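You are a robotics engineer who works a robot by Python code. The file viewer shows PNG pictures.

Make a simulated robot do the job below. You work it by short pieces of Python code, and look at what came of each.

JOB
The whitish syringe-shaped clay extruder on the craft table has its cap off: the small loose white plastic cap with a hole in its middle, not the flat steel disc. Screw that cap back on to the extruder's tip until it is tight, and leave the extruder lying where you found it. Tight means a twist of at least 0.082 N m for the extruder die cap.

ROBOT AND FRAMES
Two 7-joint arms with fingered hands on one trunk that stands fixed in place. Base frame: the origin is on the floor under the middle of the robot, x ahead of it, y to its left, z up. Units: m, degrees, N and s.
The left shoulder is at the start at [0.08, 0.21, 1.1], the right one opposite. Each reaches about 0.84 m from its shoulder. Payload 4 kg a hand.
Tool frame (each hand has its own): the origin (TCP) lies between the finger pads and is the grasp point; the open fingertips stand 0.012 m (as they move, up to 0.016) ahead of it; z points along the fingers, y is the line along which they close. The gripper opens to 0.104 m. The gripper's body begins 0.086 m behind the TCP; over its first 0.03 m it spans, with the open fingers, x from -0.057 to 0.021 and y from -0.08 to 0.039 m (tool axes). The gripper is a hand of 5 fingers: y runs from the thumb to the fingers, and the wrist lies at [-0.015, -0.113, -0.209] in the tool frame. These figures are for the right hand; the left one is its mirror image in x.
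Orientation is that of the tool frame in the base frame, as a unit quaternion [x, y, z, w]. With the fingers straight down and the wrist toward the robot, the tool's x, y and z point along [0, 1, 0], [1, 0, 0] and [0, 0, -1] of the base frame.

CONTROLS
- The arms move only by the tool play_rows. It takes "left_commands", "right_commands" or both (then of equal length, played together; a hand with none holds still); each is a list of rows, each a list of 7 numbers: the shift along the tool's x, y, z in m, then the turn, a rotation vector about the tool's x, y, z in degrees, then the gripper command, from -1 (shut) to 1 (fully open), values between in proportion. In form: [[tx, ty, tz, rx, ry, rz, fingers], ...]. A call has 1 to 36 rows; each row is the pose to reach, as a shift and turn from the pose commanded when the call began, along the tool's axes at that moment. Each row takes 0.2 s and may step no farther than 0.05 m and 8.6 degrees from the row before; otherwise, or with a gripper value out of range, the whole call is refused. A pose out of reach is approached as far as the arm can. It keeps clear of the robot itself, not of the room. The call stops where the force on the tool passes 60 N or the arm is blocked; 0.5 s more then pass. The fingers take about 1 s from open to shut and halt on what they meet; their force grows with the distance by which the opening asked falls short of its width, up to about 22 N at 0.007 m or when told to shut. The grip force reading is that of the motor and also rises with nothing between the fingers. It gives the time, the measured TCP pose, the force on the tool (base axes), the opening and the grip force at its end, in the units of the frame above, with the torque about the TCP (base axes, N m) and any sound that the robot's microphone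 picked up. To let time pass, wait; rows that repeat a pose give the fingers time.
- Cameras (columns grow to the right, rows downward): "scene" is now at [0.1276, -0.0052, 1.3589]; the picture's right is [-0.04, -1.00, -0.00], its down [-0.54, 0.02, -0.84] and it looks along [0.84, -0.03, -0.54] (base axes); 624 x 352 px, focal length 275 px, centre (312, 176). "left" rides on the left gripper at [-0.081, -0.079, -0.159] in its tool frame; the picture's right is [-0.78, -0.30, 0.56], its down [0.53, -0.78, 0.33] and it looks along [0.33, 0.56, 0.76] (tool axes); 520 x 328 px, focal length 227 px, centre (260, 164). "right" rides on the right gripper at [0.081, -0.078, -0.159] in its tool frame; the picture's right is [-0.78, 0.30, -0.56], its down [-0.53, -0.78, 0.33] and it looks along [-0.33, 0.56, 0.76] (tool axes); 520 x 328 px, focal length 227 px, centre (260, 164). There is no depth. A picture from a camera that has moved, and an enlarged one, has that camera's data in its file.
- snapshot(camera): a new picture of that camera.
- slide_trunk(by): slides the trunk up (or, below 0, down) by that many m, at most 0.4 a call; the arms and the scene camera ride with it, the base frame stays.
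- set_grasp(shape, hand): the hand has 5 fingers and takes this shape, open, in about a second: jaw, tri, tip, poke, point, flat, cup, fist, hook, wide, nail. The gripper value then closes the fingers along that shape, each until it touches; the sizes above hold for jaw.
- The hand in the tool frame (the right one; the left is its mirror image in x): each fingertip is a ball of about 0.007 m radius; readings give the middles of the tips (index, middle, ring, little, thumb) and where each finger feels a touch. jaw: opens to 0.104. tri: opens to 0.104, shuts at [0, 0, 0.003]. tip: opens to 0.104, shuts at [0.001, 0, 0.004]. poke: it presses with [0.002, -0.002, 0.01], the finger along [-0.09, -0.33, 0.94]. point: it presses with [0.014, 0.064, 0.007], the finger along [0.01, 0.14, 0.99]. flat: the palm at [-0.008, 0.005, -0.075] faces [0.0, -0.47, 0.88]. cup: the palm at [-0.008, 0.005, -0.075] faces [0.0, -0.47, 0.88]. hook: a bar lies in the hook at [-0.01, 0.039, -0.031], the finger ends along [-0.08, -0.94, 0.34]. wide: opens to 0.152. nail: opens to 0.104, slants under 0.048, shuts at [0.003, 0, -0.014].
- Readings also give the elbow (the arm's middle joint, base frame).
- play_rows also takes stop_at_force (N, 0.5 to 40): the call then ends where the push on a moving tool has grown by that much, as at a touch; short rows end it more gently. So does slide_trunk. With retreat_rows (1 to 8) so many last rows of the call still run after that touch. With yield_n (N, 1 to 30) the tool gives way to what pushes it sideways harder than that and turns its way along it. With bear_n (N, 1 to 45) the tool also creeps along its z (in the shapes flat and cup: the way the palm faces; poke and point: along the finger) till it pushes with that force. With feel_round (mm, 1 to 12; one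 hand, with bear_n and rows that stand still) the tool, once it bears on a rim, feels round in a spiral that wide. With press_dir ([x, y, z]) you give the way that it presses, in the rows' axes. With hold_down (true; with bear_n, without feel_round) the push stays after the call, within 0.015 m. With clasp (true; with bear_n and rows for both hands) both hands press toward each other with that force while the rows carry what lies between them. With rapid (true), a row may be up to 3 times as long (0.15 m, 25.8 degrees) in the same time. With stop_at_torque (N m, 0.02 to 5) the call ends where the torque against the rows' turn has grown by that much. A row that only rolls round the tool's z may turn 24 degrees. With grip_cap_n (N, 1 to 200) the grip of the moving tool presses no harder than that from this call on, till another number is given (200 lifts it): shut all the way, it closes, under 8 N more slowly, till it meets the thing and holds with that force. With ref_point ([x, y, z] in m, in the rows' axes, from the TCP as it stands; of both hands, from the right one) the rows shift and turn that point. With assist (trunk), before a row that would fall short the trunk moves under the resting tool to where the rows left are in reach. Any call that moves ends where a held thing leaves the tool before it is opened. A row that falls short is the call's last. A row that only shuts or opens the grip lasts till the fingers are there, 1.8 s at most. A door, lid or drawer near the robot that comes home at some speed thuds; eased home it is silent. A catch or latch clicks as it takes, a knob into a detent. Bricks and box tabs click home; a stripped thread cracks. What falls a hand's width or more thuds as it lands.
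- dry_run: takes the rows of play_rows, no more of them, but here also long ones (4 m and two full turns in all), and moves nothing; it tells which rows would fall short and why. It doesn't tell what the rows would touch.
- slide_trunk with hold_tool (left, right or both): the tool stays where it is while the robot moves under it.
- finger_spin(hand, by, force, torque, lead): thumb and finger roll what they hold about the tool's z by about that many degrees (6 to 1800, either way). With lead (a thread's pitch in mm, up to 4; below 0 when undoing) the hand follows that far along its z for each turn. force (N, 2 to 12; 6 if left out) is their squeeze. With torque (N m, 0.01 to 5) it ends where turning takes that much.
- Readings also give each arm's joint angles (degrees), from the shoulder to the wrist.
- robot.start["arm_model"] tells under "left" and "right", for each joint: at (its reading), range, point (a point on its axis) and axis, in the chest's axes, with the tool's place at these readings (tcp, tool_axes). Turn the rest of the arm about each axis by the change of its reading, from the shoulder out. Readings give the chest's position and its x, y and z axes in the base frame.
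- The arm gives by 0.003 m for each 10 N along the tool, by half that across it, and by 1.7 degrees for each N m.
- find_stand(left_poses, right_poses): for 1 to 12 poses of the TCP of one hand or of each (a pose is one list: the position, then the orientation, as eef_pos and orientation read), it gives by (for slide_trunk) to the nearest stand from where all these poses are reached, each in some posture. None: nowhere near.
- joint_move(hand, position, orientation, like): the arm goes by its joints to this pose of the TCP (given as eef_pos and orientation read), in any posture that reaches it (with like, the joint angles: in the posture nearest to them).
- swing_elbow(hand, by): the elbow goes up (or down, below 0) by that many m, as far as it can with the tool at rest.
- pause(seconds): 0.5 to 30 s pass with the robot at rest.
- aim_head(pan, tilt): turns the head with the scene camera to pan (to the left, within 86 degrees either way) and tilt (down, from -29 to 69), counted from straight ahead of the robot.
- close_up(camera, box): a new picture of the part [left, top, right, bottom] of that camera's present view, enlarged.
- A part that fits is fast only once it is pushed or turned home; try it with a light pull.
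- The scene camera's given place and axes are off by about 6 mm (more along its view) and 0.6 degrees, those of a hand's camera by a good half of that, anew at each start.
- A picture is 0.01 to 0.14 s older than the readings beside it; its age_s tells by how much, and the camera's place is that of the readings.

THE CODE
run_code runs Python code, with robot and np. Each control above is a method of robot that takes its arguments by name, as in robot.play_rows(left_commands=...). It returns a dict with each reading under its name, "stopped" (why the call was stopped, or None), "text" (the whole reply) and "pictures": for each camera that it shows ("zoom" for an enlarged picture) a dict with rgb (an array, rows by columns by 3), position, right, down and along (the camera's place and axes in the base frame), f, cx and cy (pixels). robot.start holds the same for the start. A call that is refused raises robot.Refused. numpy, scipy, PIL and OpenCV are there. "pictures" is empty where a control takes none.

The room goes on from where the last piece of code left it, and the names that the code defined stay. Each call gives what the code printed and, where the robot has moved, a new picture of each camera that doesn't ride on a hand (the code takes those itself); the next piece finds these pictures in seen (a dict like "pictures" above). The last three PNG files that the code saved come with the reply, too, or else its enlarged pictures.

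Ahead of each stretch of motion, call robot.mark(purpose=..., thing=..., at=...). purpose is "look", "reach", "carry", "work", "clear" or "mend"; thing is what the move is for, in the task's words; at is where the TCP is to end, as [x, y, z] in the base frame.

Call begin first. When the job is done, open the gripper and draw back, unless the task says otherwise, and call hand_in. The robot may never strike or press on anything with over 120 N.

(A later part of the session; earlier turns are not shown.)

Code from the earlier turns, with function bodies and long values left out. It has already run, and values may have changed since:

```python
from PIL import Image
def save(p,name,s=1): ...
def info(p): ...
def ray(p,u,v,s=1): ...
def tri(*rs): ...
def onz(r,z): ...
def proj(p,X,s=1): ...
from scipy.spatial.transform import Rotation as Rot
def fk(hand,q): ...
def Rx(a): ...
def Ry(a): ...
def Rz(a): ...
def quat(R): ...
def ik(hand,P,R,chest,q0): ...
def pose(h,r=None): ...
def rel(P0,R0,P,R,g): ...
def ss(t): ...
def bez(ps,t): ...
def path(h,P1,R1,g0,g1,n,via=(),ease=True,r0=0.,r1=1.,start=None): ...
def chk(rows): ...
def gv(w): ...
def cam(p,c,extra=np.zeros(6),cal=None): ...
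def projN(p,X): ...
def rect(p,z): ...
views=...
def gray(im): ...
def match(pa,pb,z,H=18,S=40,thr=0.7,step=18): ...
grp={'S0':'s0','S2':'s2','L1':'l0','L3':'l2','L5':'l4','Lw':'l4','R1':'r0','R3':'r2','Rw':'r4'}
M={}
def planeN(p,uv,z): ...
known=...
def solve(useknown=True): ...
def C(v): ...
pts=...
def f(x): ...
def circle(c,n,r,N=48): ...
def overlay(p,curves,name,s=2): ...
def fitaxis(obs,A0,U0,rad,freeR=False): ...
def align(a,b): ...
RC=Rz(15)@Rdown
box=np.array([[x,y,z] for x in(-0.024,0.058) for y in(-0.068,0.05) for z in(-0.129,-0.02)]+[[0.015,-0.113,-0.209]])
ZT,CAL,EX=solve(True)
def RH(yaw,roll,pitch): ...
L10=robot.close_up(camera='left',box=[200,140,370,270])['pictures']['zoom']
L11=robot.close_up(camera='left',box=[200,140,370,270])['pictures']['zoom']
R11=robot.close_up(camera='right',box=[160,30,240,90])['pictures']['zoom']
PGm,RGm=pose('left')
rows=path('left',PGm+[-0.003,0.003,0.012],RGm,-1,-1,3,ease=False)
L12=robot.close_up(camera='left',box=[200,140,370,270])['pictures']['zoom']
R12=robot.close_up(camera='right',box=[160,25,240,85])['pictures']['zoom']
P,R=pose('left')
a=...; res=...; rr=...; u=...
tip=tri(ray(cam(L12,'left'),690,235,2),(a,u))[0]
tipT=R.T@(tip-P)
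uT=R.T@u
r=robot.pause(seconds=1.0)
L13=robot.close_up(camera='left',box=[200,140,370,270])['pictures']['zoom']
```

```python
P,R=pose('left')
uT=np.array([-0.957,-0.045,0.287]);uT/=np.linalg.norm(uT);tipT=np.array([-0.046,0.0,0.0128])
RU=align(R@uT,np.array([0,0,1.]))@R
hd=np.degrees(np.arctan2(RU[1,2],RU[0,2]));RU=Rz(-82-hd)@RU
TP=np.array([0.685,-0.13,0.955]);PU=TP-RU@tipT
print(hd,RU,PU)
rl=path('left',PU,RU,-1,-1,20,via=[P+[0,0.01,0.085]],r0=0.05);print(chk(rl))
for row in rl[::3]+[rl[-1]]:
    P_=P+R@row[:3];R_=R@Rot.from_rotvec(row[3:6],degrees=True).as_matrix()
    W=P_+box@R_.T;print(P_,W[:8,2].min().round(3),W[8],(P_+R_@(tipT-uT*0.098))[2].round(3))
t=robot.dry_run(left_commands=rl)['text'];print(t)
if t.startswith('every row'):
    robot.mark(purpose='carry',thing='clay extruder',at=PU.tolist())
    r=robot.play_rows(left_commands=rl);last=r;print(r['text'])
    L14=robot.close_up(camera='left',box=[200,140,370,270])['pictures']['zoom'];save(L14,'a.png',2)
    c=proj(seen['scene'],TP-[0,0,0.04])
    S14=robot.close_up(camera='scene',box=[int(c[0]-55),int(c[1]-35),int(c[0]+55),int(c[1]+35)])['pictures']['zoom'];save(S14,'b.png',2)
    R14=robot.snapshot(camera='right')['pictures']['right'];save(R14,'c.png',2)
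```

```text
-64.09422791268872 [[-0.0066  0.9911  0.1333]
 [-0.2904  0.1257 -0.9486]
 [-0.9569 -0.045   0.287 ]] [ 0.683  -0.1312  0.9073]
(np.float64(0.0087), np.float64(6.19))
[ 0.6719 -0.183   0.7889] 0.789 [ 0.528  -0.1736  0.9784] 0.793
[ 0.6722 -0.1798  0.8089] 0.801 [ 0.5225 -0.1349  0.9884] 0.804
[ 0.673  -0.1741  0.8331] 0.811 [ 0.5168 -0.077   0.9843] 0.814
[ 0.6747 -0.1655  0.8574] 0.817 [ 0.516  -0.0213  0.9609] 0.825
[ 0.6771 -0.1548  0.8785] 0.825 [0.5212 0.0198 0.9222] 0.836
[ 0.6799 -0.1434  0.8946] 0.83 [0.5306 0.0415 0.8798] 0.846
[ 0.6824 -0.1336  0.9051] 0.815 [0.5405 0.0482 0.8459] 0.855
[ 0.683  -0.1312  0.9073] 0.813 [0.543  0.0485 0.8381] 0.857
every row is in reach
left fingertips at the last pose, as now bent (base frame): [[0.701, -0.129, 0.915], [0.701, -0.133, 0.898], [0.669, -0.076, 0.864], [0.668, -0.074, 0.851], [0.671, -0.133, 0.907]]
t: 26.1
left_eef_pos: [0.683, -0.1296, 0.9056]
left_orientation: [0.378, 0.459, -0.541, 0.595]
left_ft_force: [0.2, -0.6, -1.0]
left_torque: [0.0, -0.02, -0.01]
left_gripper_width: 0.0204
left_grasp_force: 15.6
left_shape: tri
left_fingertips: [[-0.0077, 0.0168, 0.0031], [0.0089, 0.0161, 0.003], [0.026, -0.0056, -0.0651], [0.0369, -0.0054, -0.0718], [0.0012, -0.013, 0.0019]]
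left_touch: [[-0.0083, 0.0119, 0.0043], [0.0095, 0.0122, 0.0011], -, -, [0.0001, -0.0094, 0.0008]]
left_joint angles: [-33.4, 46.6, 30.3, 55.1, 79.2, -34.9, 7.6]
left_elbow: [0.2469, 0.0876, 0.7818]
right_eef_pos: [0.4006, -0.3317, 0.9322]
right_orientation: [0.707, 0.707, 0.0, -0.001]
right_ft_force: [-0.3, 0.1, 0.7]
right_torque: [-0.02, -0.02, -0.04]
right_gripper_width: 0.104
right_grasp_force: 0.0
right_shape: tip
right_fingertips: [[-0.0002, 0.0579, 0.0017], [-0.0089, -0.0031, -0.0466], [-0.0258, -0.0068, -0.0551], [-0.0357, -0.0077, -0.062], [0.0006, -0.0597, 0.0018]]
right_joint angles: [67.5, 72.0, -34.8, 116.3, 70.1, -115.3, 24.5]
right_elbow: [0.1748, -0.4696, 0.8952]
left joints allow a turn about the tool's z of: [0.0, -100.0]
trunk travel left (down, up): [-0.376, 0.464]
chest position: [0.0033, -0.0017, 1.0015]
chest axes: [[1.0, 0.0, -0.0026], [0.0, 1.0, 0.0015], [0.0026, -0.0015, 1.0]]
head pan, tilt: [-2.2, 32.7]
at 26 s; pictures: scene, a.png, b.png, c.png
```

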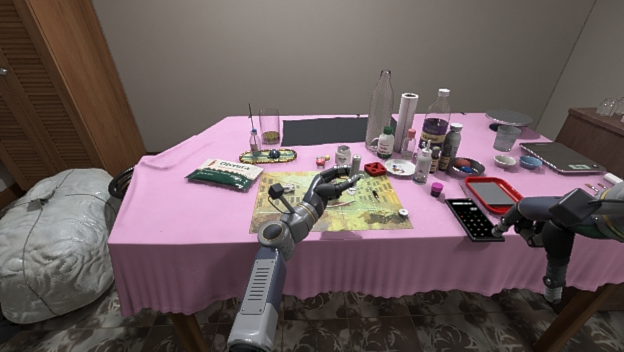

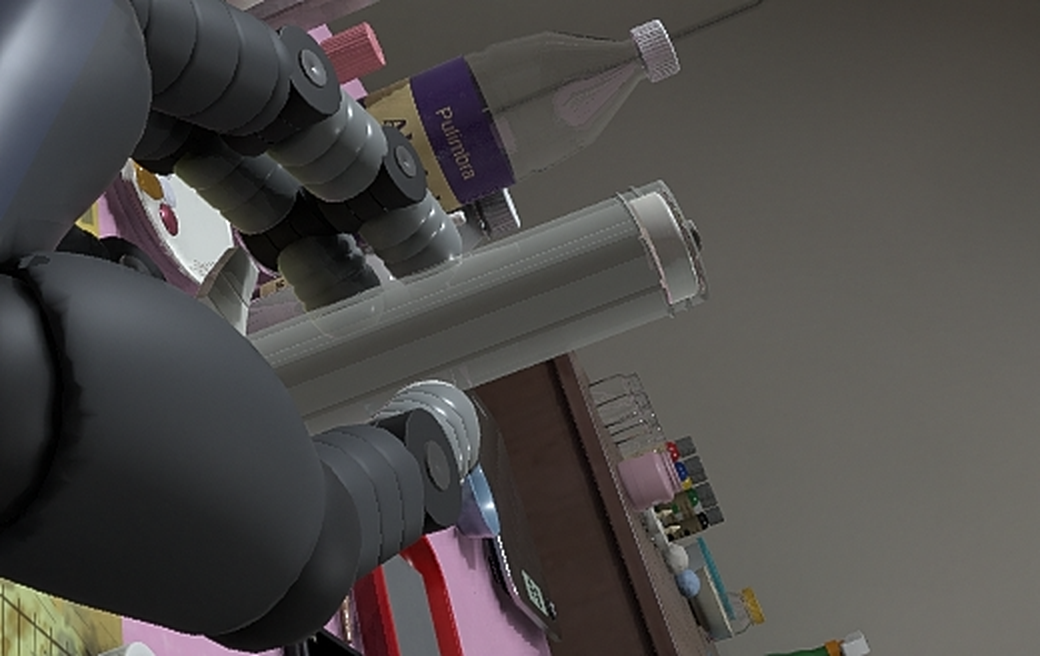

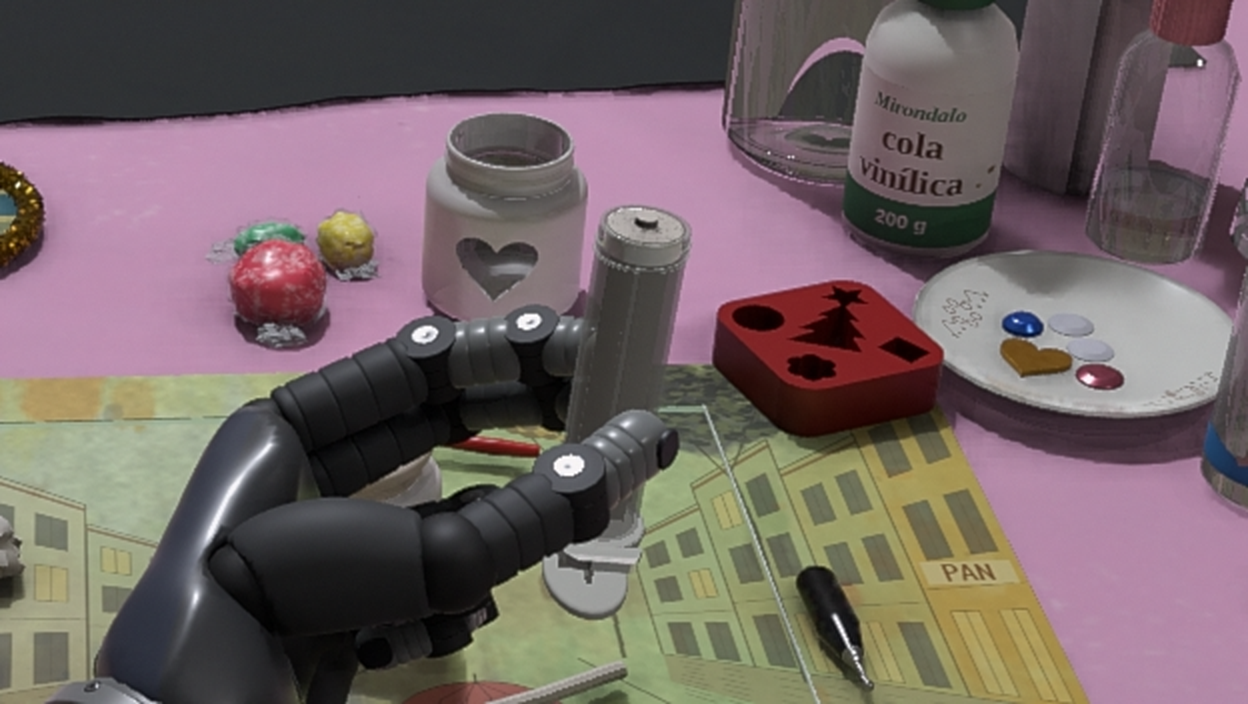

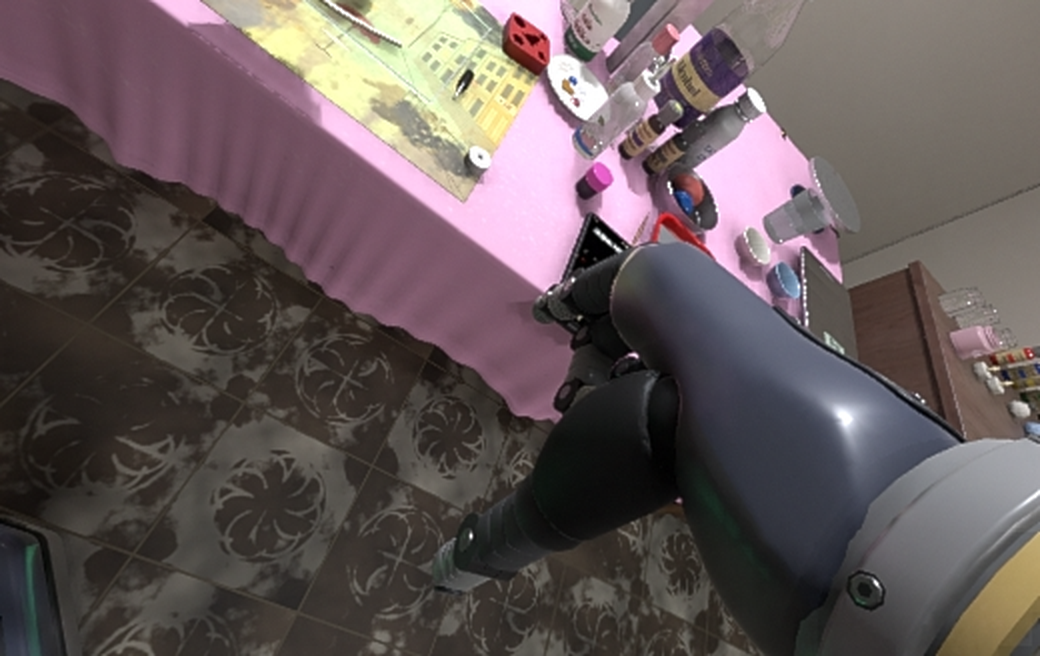

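```python
capT=tri(*[ray(C(p),u,w,2) for p,u,w in pts['caphole']])[0];print(capT)
PC=np.array([capT[0],capT[1],0.805])
robot.mark(purpose='reach',thing='white plastic cap',at=[float(capT[0]),float(capT[1]),0.7735])
rows=path('right',PC,RC,1,gv(0.042),14,via=[[0.62,-0.31,0.92],[PC[0],PC[1],0.86]]);print(chk(rows))
r=robot.play_rows(right_commands=rows);last=r;print(r['text'])
R15=robot.snapshot(camera='right')['pictures']['right'];save(R15,'b.png',2)
c=proj(R15,capT)
R16=robot.close_up(camera='right',box=[int(c[0]-80),int(c[1]-70),int(c[0]+90),int(c[1]+50)])['pictures']['zoom'];save(R16,'c.png',2)
S16=robot.close_up(camera='scene',box=[360,180,440,230])['pictures']['zoom'];save(S16,'a.png',2)
```

```text
[ 0.6987 -0.2785  0.7765]
(np.float64(0.0384), np.float64(1.33))
t: 30.1
left_eef_pos: [0.683, -0.1297, 0.906]
left_orientation: [0.378, 0.46, -0.541, 0.595]
left_ft_force: [1.3, -0.3, -0.4]
left_torque: [0.0, -0.01, -0.02]
left_gripper_width: 0.0209
left_grasp_force: 16.0
left_shape: tri
left_fingertips: [[-0.0077, 0.0168, 0.0031], [0.0089, 0.0161, 0.003], [0.026, -0.0056, -0.0651], [0.0369, -0.0054, -0.0718], [0.0001, -0.0139, 0.001]]
left_touch: [[-0.0088, 0.0107, 0.0043], [0.008, 0.0118, 0.001], -, -, [-0.0002, -0.0089, 0.0009]]
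left_joint angles: [-33.5, 46.5, 30.4, 55.2, 79.3, -34.9, 7.4]
left_elbow: [0.2445, 0.0879, 0.7845]
right_eef_pos: [0.6973, -0.2768, 0.8052]
right_orientation: [0.611, 0.792, 0.0, -0.001]
right_ft_force: [-0.5, -0.5, 0.9]
right_torque: [-0.01, 0.03, 0.02]
right_gripper_width: 0.0404
right_grasp_force: 0.1
right_shape: tip
right_fingertips: [[0.0004, 0.0283, 0.0038], [-0.0092, -0.0041, -0.0468], [-0.0258, -0.0068, -0.0551], [-0.0357, -0.0077, -0.062], [0.0007, -0.0288, 0.003]]
right_joint angles: [34.1, 76.8, -57.5, 52.5, 61.8, -69.1, -4.7]
right_elbow: [0.3085, -0.3866, 0.9205]
right joints allow a turn about the tool's z of: [100.0, -40.0]
trunk travel left (down, up): [-0.376, 0.464]
chest position: [0.0034, -0.0023, 1.0028]
chest axes: [[1.0, 0.0, -0.0034], [0.0, 1.0, 0.0012], [0.0034, -0.0012, 1.0]]
head pan, tilt: [-2.2, 32.7]
at 30 s; pictures: scene, b.png, c.png, a.png
```

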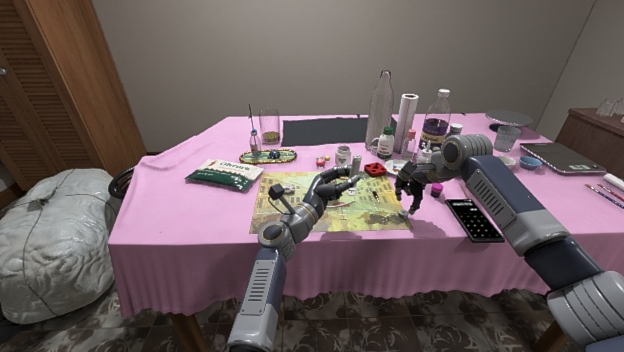

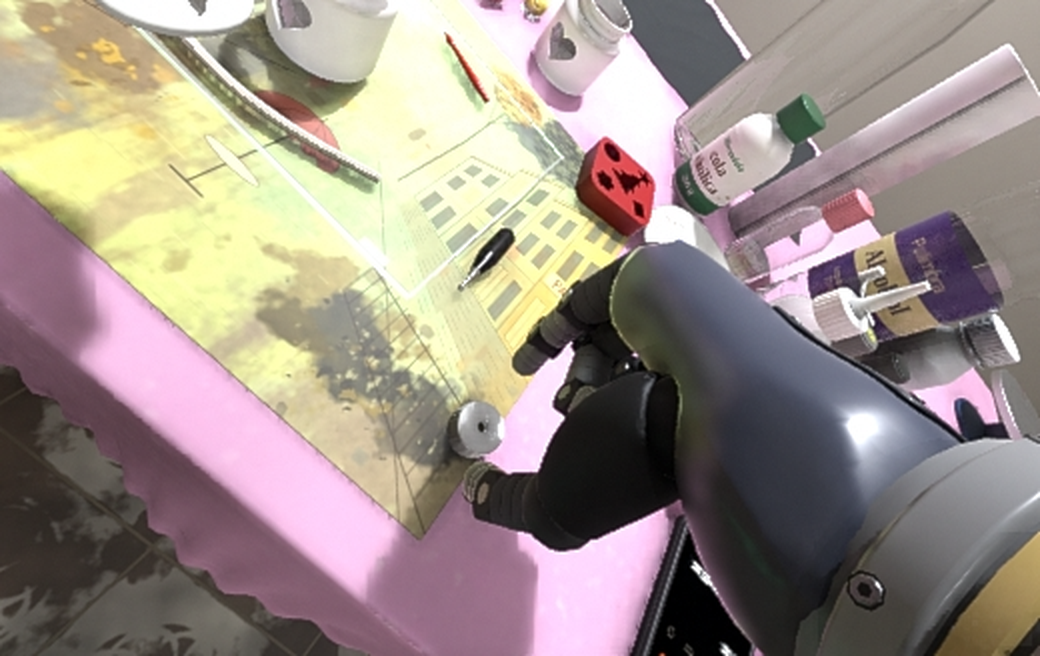

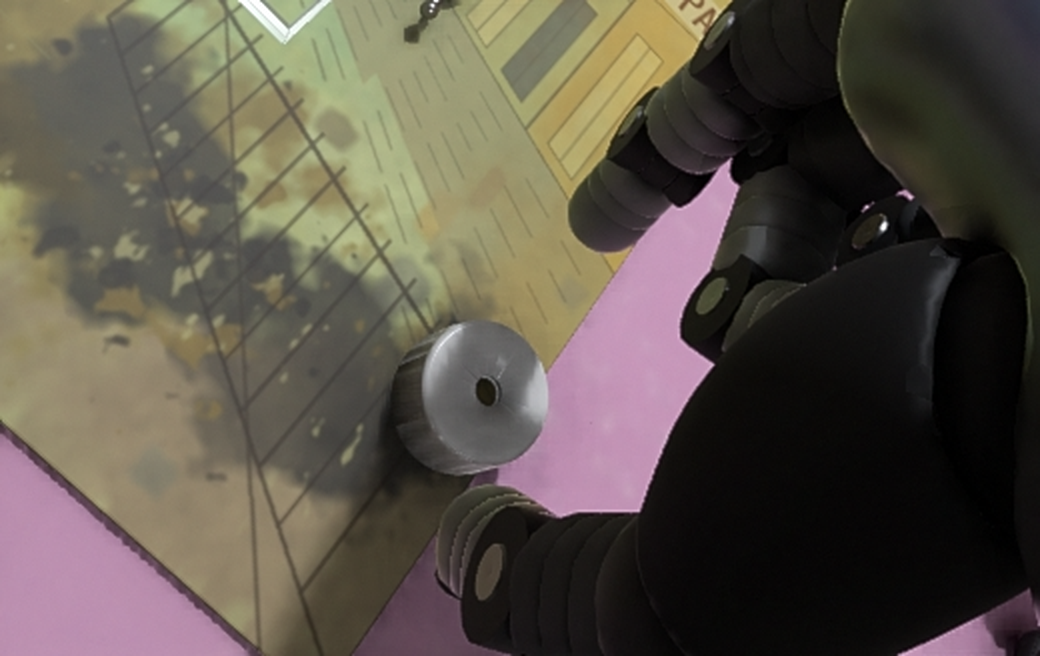

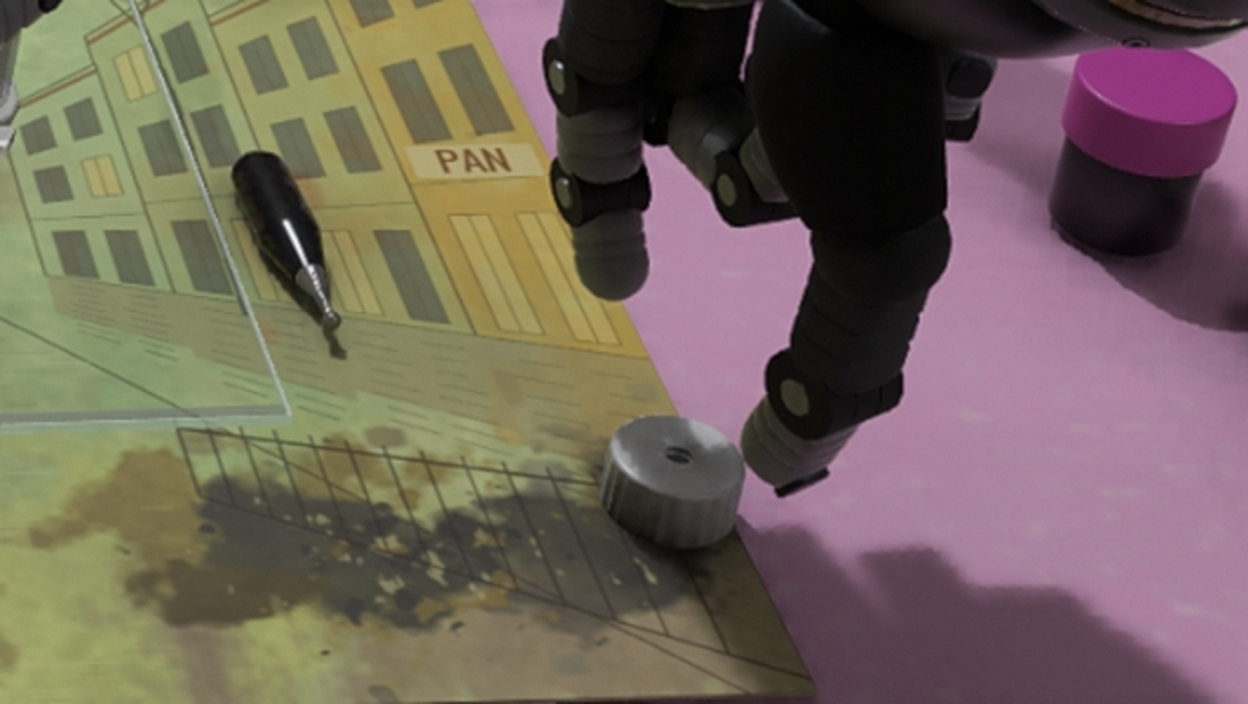

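```python
views['R16']=(R16,'right');grp['R16']='r16'
views['S16']=(S16,'scene');grp['S16']='s16'
views['L10']=(L10,'left');grp['L10']='l10'
for b in ['R16','S16','L10']:
    m=match(C('R1'),cam(*views[b]),ZT,S=15)
    if m is not None:M[('R1',b)]=m
    print(b,None if m is None else len(m[0]))
PR,RR=pose('right');ft=np.array(last['right_fingertips'])
new=[('R16',PR+RR@ft[0],(610,210)),('S16',PR+RR@ft[0],(611,264))]
for v,X,uv in new:print(v,proj(cam(*views[v]),X,2),uv)
print(proj(cam(R16,'right'),PR+RR@ft[4],2),proj(cam(S16,'scene'),PR+RR@ft[4],2))
known+=new
solve(False);ZT,CAL,EX=solve(True)
pts['caphole']+=[('R16',486,391),('S16',679,454),('L10',1021,167)]
capT,e=tri(*[ray(C(p),u,w,2) for p,u,w in pts['caphole']]);print(capT,e)
print(RR.T@(capT-PR))
cv=[circle(capT,[0,0,1],0.0125),circle(np.r_[capT[:2],ZT],[0,0,1],0.0125)]
for v,n in[('R16','o1.png'),('S16','o2.png')]:
    c=C(v);cc=[circle(PR+RR@ft[k],PR+RR@ft[k]-c['position'],0.007) for k in (0,4)]
    overlay(c,cv+cc,n)
```

```text
R16 137
S16 231
L10 127
R16 [607.5379 208.2401] (610, 210)
S16 [612.9876 269.708 ] (611, 264)
[490.9514 532.7833] [783.3058 448.6474]
z 0.761973879163356 +- 1.828800044305267 cost 75.92600816555485 6202
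scene [ 1.6888 -2.5551  4.8898  3.5022  4.1665 -0.8707] [1.5 1.7 1.7 1.2 1.6 1.4]
left [ 0.2755 -3.0246  2.2948 -1.6191 -0.3762  4.9353] [1.3 1.3 1.7 1.3 1.1 1.5]
right [ 2.6288  1.2608  2.0761 -0.7347 -3.253  -6.4037] [1.3 1.5 1.6 1.1 1.1 1.4]
z 0.7626663835835147 +- 0.9910892716390715 cost 79.71184527273209 6220
scene [-0.4247 -3.1202  4.5533  3.2785  3.8724 -0.2306] [1.2 1.1 1.4 1.2 1.6 1.3]
left [-1.9845 -2.3345  2.1401 -2.115  -0.963   5.9047] [0.6 0.6 1.2 1.3 1.1 1.4]
right [ 1.0769 -0.1304  1.015  -0.4674 -3.8497 -5.9246] [0.7 0.7 1.2 1.1 1.1 1.4]
[ 0.6985 -0.2786  0.7763] [0.0002, 0.0003, 0.0004, 0.0001, 0.0001, 0.0005, 0.0002, 0.0001]
[-0.0021  0.0007  0.0289]
at 30 s; pictures: o1.png, o2.png
```

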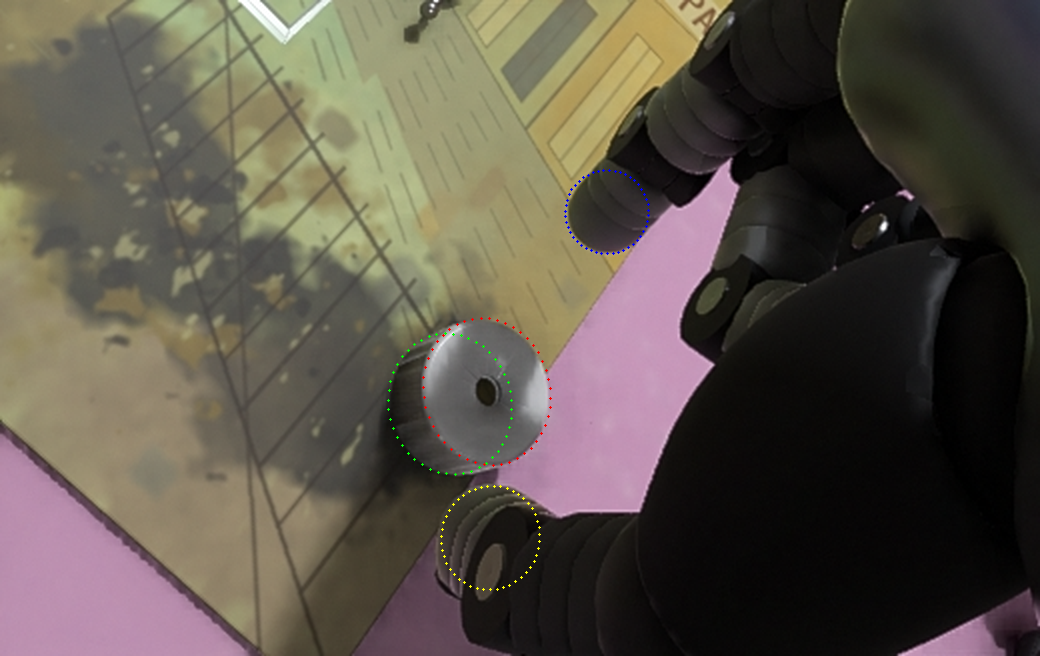

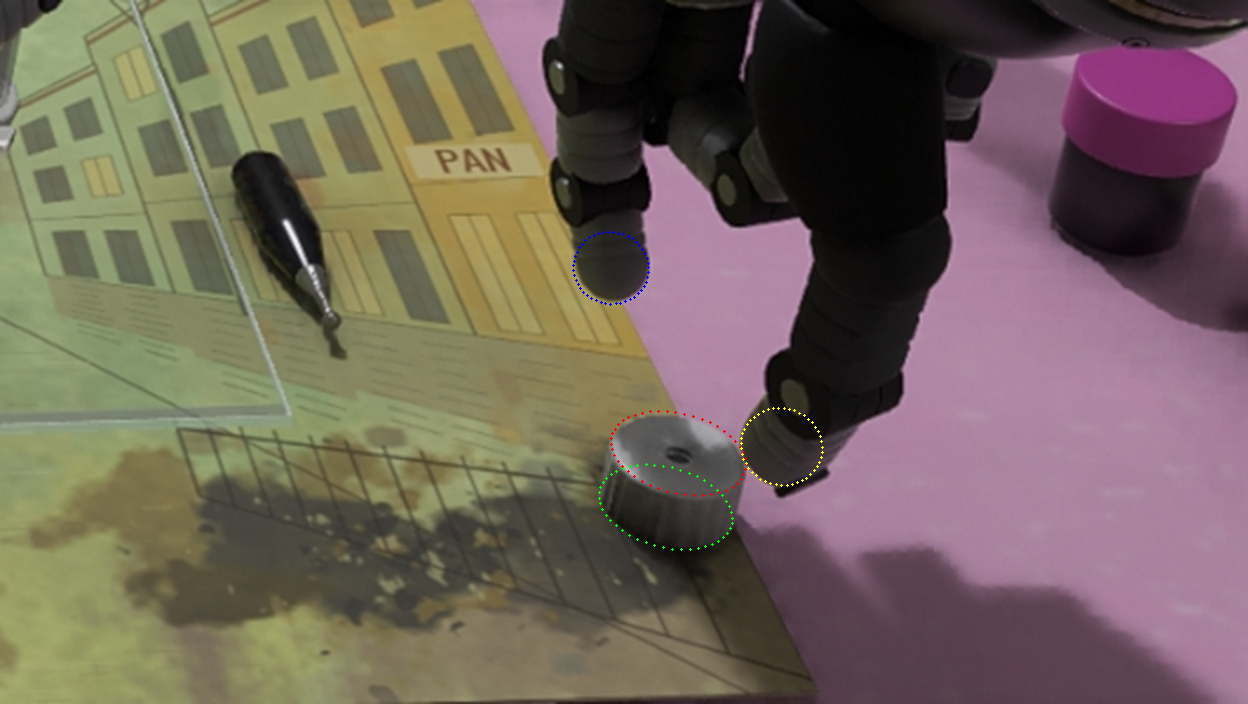

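```python
PCg=np.r_[capT[:2],0.7748]-RC[:,0]*0.0004
robot.mark(purpose='reach',thing='white plastic cap',at=PCg.tolist())
rows=path('right',PCg,RC,gv(0.042),gv(0.036),5,via=[np.r_[PCg[:2],0.79]])
r=robot.play_rows(right_commands=rows,stop_at_force=3);last=r;print(r['stopped'],r['right_ft_force'],r['right_fingertips'])
PR,RR=pose('right');print(PR,RR.T@(capT-PR))
R17=robot.close_up(camera='right',box=[200,150,330,260])['pictures']['zoom'];save(R17,'c.png',2)
S17=robot.close_up(camera='scene',box=[375,192,435,230])['pictures']['zoom'];save(S17,'a.png',2)
```

```text
None [-0.2, 0.4, 0.2] [[0.0002, 0.0246, 0.0041], [-0.0092, -0.0041, -0.0468], [-0.0258, -0.0068, -0.0551], [-0.0357, -0.0077, -0.062], [0.0009, -0.0265, 0.0029]]
[ 0.6972 -0.2812  0.775 ] [ 0.0022  0.0019 -0.0013]
at 32 s; pictures: scene, c.png, a.png
```

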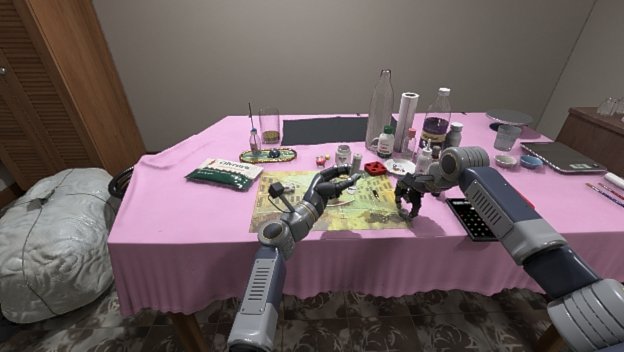

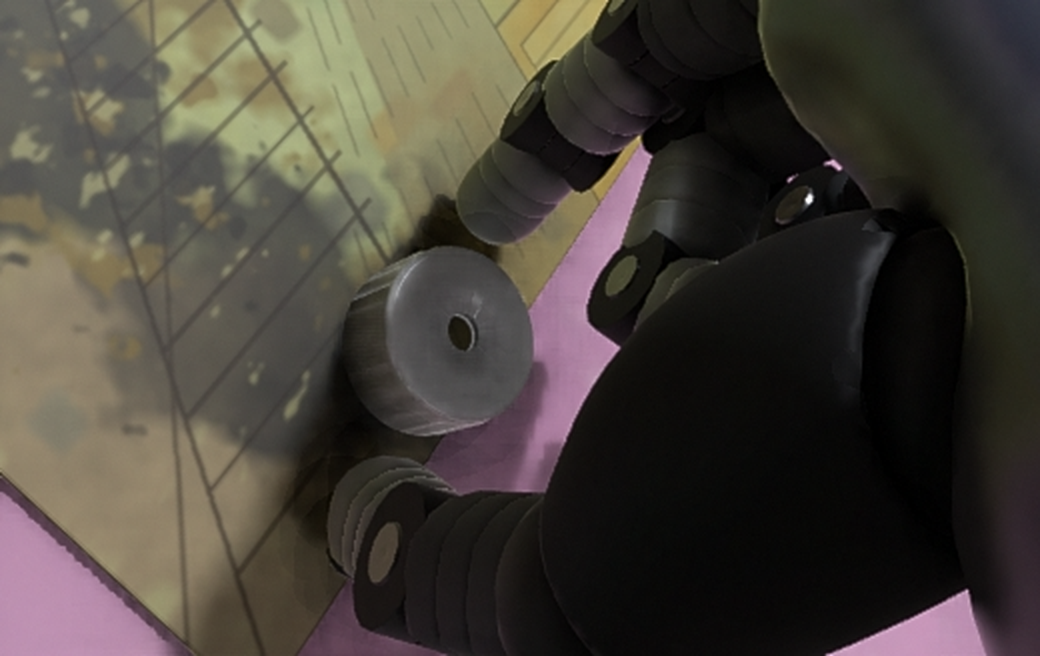

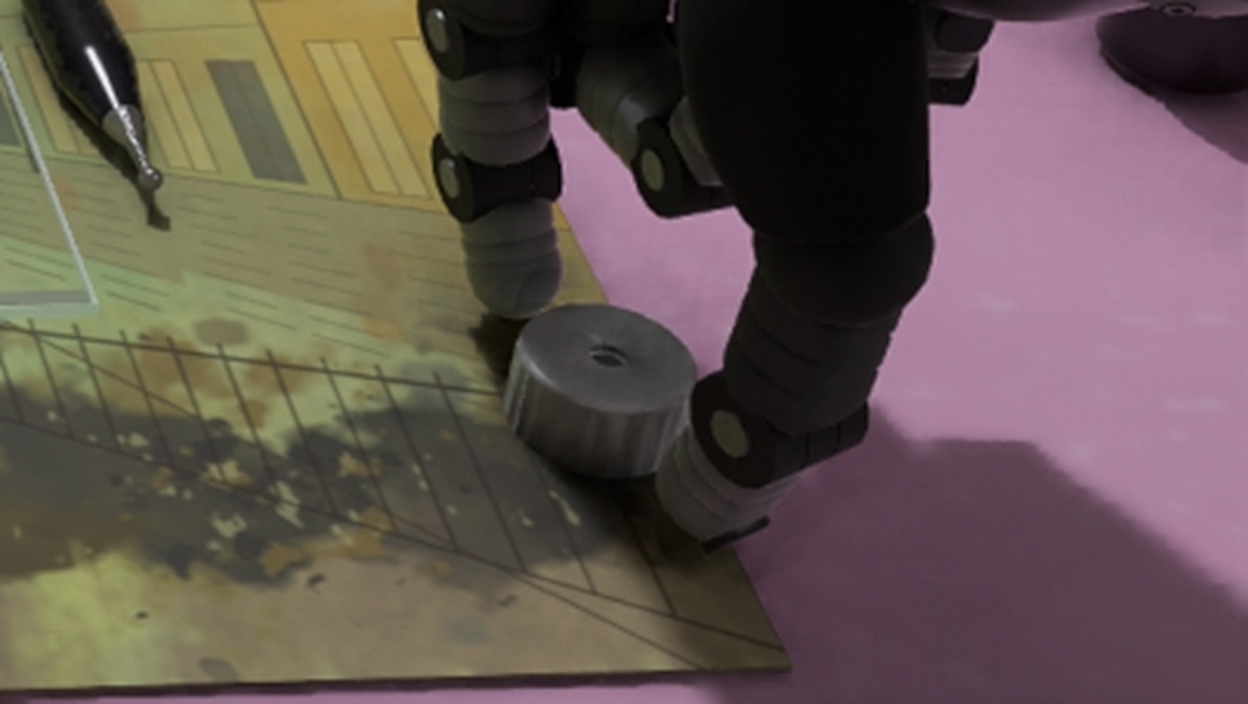

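```python
d=[0.0019,0.0017,0.0008,0,0,0]
r=robot.play_rows(right_commands=[d+[gv(0.033)],d+[gv(0.030)],d+[-1],d+[-1]],grip_cap_n=6);last=r;print(r['text'])
PR,RR=pose('right');print(PR,RR.T@(capT-PR))
R18=robot.close_up(camera='right',box=[200,150,330,260])['pictures']['zoom'];save(R18,'c.png',2)
S18=robot.close_up(camera='scene',box=[375,192,435,230])['pictures']['zoom'];save(S18,'a.png',2)
```

```text
t: 33.3
left_eef_pos: [0.6837, -0.1293, 0.9061]
left_orientation: [0.378, 0.46, -0.541, 0.595]
left_ft_force: [0.9, -0.8, 0.7]
left_mean force: [0.15, -0.02, -0.33]
left_torque: [0.05, 0.02, 0.03]
left_gripper_width: 0.0209
left_grasp_force: 15.5
left_shape: tri
left_fingertips: [[-0.0077, 0.0168, 0.0031], [0.0087, 0.0166, 0.0013], [0.026, -0.0056, -0.0651], [0.0369, -0.0054, -0.0718], [0.0001, -0.0139, 0.001]]
left_touch: [[-0.0087, 0.0119, 0.0044], [0.0077, 0.0112, 0.0007], -, -, [0.0001, -0.0091, 0.0014]]
left_joint angles: [-33.5, 46.6, 30.1, 55.6, 78.4, -34.7, 8.6]
left_elbow: [0.2492, 0.087, 0.7837]
right_eef_pos: [0.7001, -0.2785, 0.7749]
right_orientation: [0.608, 0.794, -0.001, 0.001]
right_ft_force: [-0.1, 0.0, -0.6]
right_mean force: [0.05, 0.17, 0.16]
right_torque: [0.05, 0.03, 0.01]
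right_gripper_width: 0.0217
right_grasp_force: 6.4
right_shape: tip
right_fingertips: [[0.0, 0.0161, 0.0044], [-0.0085, -0.0038, -0.0502], [-0.0247, -0.0069, -0.059], [-0.0359, -0.0083, -0.0651], [0.0, -0.0189, 0.0035]]
right_touch: [[-0.0009, 0.0106, 0.0034], -, -, -, [-0.0015, -0.0136, 0.0036]]
right_joint angles: [34.4, 74.7, -59.7, 51.7, 62.0, -65.5, -6.1]
right_elbow: [0.3094, -0.3865, 0.9109]
right joints allow a turn about the tool's z of: [100.0, -40.0]
trunk travel left (down, up): [-0.376, 0.464]
chest position: [0.003, -0.0004, 0.9971]
chest axes: [[1.0, 0.0, -0.0034], [0.0, 1.0, 0.0012], [0.0034, -0.0012, 1.0]]
head pan, tilt: [-2.2, 32.7]
[ 0.7001 -0.2785  0.7749] [ 0.0003 -0.0016 -0.0014]
at 33 s; pictures: scene, c.png, a.png
```

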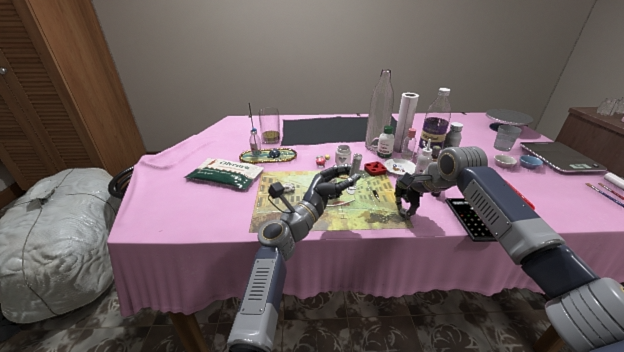

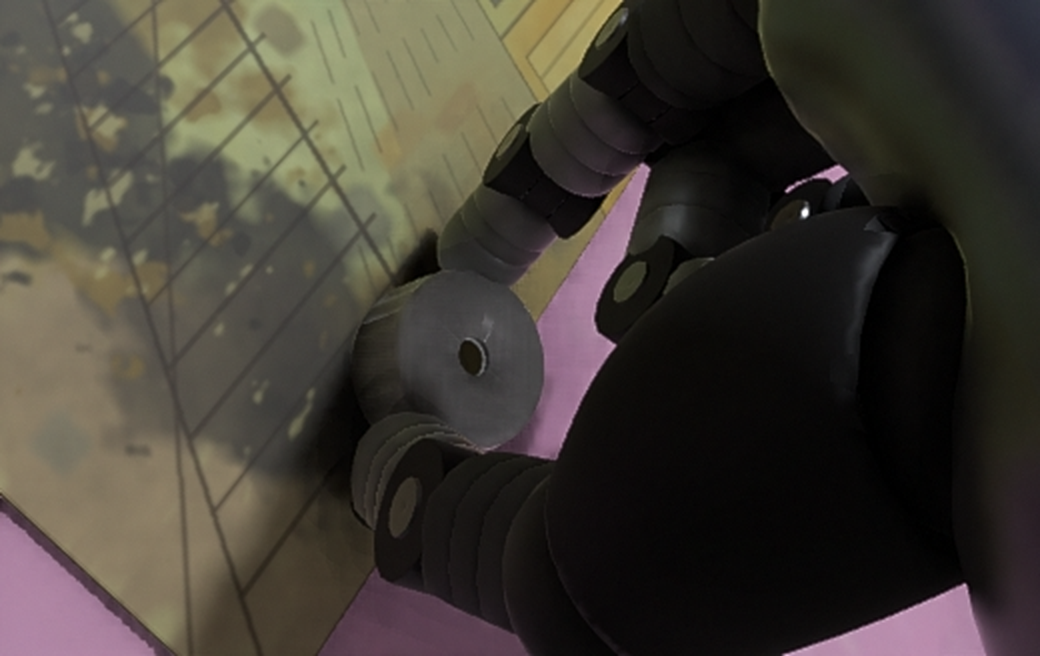

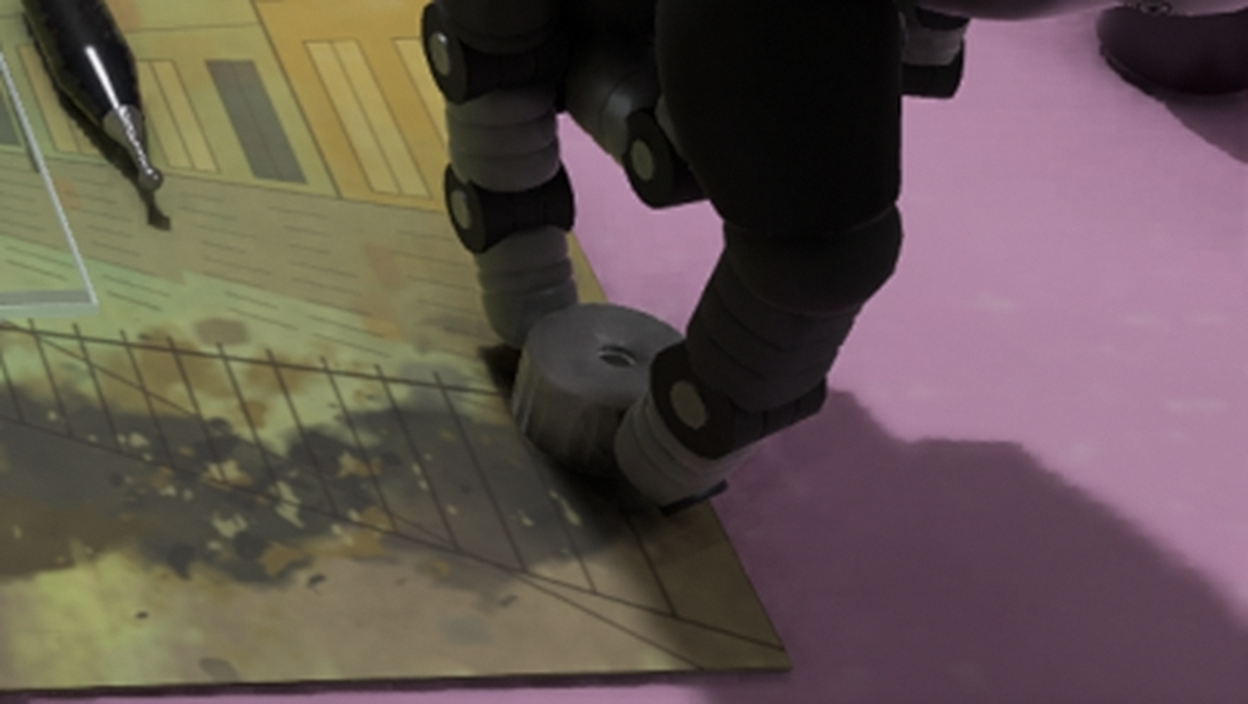

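```python
L19=robot.close_up(camera='left',box=[255,160,335,230])['pictures']['zoom'];save(L19,'a.png',2)
c=proj(cam(seen['scene'],'scene'),TP-[0,0,0.03])
S19=robot.close_up(camera='scene',box=[int(c[0]-35),int(c[1]-22),int(c[0]+35),int(c[1]+22)])['pictures']['zoom'];save(S19,'b.png',2)
print(info(L19),info(S19))
```

```text
{'position': [0.5835, 0.0323, 0.9436], 'right': [-0.2103, -0.3367, 0.9178], 'down': [-0.7271, -0.5737, -0.3771], 'along': [0.6536, -0.7466, -0.1242], 'f': 1063.7, 'cx': 96.0, 'cy': 18.7, 'age_s': 0.032} {'position': [0.1284, -0.0051, 1.2578], 'right': [-0.038, -0.9993, -0.0011], 'down': [-0.5424, 0.0215, -0.8399], 'along': [0.8393, -0.0313, -0.5428], 'f': 2198.9, 'cx': -32.0, 'cy': 248.0, 'age_s': 0.037}
at 33 s; pictures: a.png, b.png
```

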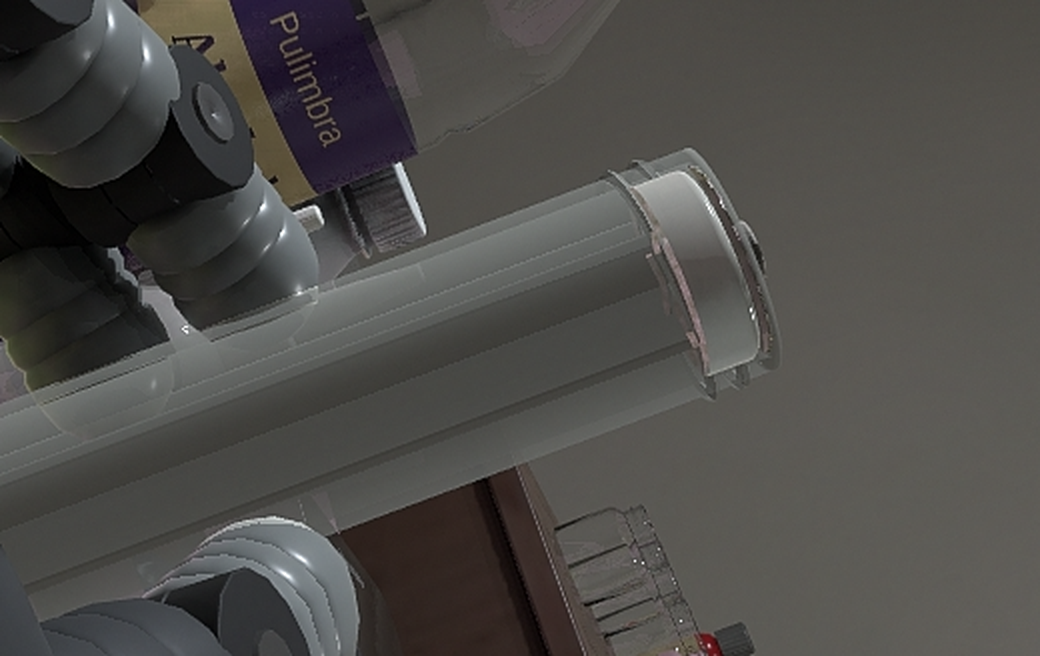

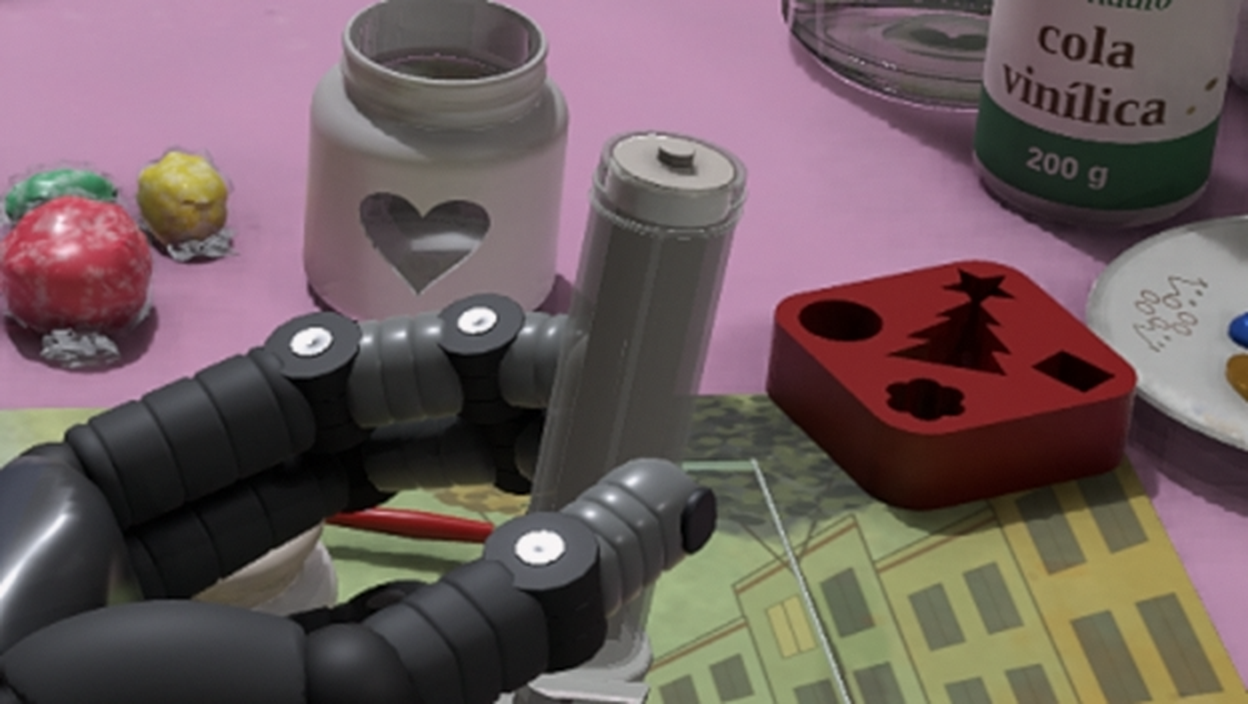

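```python
cL=cam(L19,'left');cS=cam(S19,'scene')
a,u,rr,res=fitaxis([(cL,[(10,400),(400,257),(600,183),(345,529),(520,464),(700,398)]),(cS,[(588,225),(560,355),(533,480),(733,240),(706,360),(686,450)])],TP-[0,0,0.02],[0,0,1],0.0102,True)
print(a,u,rr,res)
tipW,e=tri(ray(cL,737,258,2),ray(cS,675,165,2));print(tipW,e, tri(ray(cL,737,258,2),(a,u)))
print('stud',tri(ray(cL,757,247,2),ray(cS,677,153,2)))
PL,RL=pose('left');print(RL.T@u,RL.T@(tipW-PL))
cv=[circle(tipW,u,rr),circle(tipW-0.04*u,u,rr),circle(tipW-0.08*u,u,0.013),circle(tipW-0.097*u,u,0.013)]
overlay(cL,cv,'o1.png');overlay(cam(S14,'scene'),cv,'o2.png');overlay(cam(R15,'right',EX['r16']),cv,'o3.png')
```

```text
[ 0.6832 -0.131   0.935 ] [ 0.0497 -0.1187  0.9917] 0.010282031328031014 [-0.1 -0.2 -0.2 -0.1 -0.1 -0.1  0.1  0.1  0.2  0.   0.1  0.2 -0.2 -0.1
 -0.   0.1  0. ]
[ 0.6855 -0.1346  0.9562] [0.0011, 0.0011] (array([ 0.6841, -0.1335,  0.9552]), [0.0001, 0.0001])
stud (array([ 0.6858, -0.1347,  0.9581]), [0.001, 0.001])
[-0.9126 -0.0137  0.4087] [-0.0464 -0.0013  0.0199]
at 33 s; pictures: o1.png, o2.png, o3.png
```

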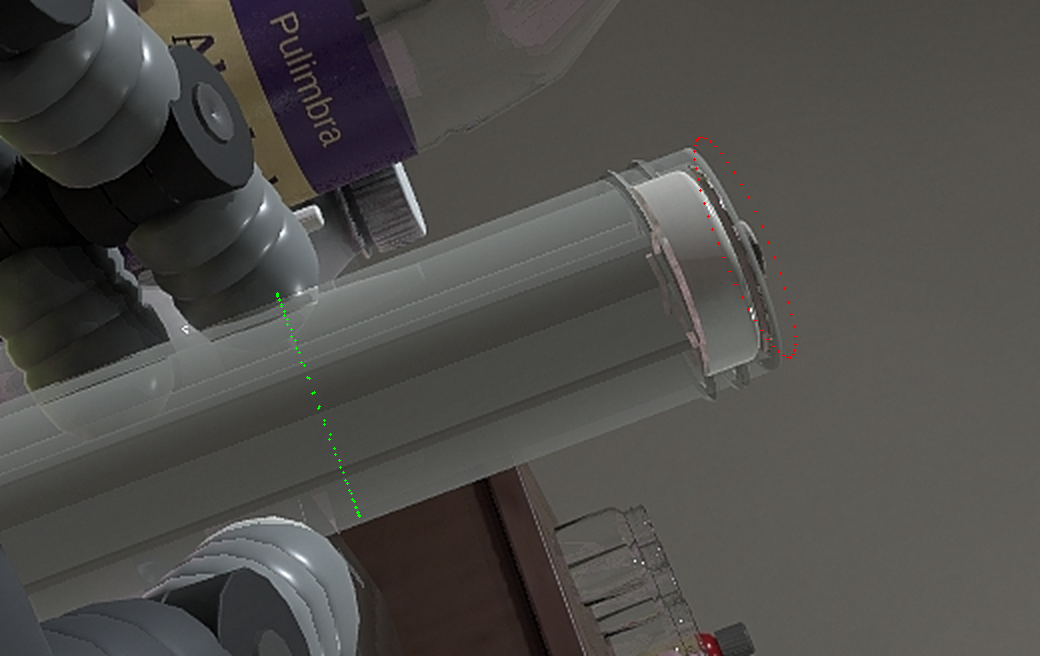

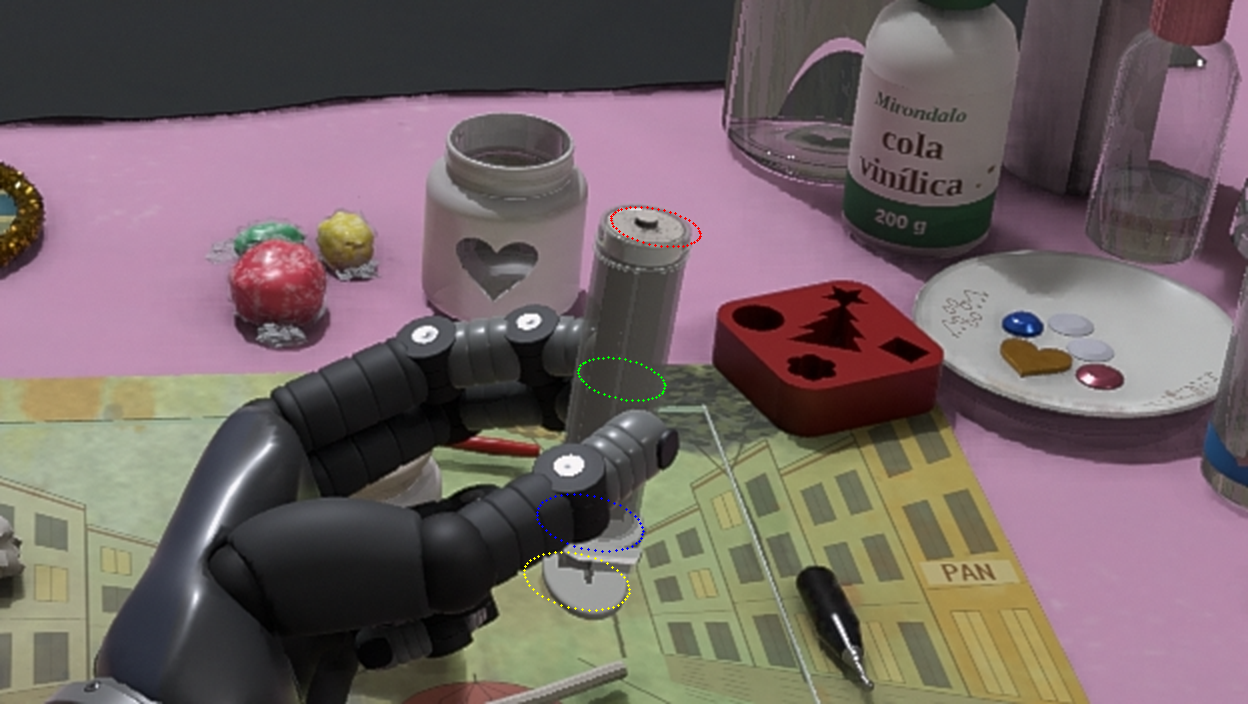

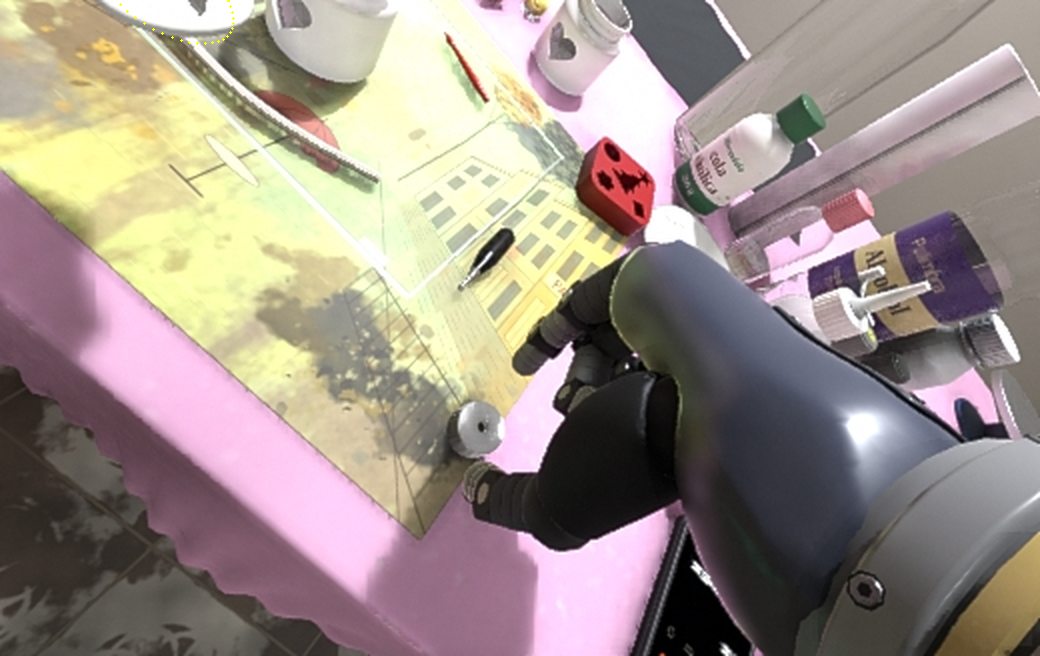

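```python
L20=robot.close_up(camera='left',box=[200,140,370,270])['pictures']['zoom']
Image.fromarray(np.dstack([L14['rgb'][...,1],L20['rgb'][...,1],L20['rgb'][...,1]]).astype(np.uint8)).resize((1040,656),Image.LANCZOS).save('a.png')
Image.fromarray(np.dstack([L13['rgb'][...,1],L20['rgb'][...,1],L20['rgb'][...,1]]).astype(np.uint8)).resize((1040,656),Image.LANCZOS).save('b.png')
a14,u14,_,res=fitaxis([(cam(L14,'left'),[(250,334),(480,246),(610,198),(480,381),(560,353),(660,316)]),(cam(S14,'scene'),[(594,255),(577,370),(566,440),(685,265),(660,385),(641,510)])],TP-[0,0,0.02],[0,0,1],0.0102,True)
print(a14,u14,res,RL.T@u14)
```

```text
[ 0.6836 -0.1303  0.935 ] [ 0.0173 -0.0617  0.9979] [-0.1  0.1 -0.  -0.1  0.1  0.1  0.1 -0.1 -0.1  0.4 -0.5  0.1 -0.1 -0.
 -0.   0.  -0. ] [-0.9352 -0.0387  0.352 ]
at 33 s; pictures: a.png, b.png
```

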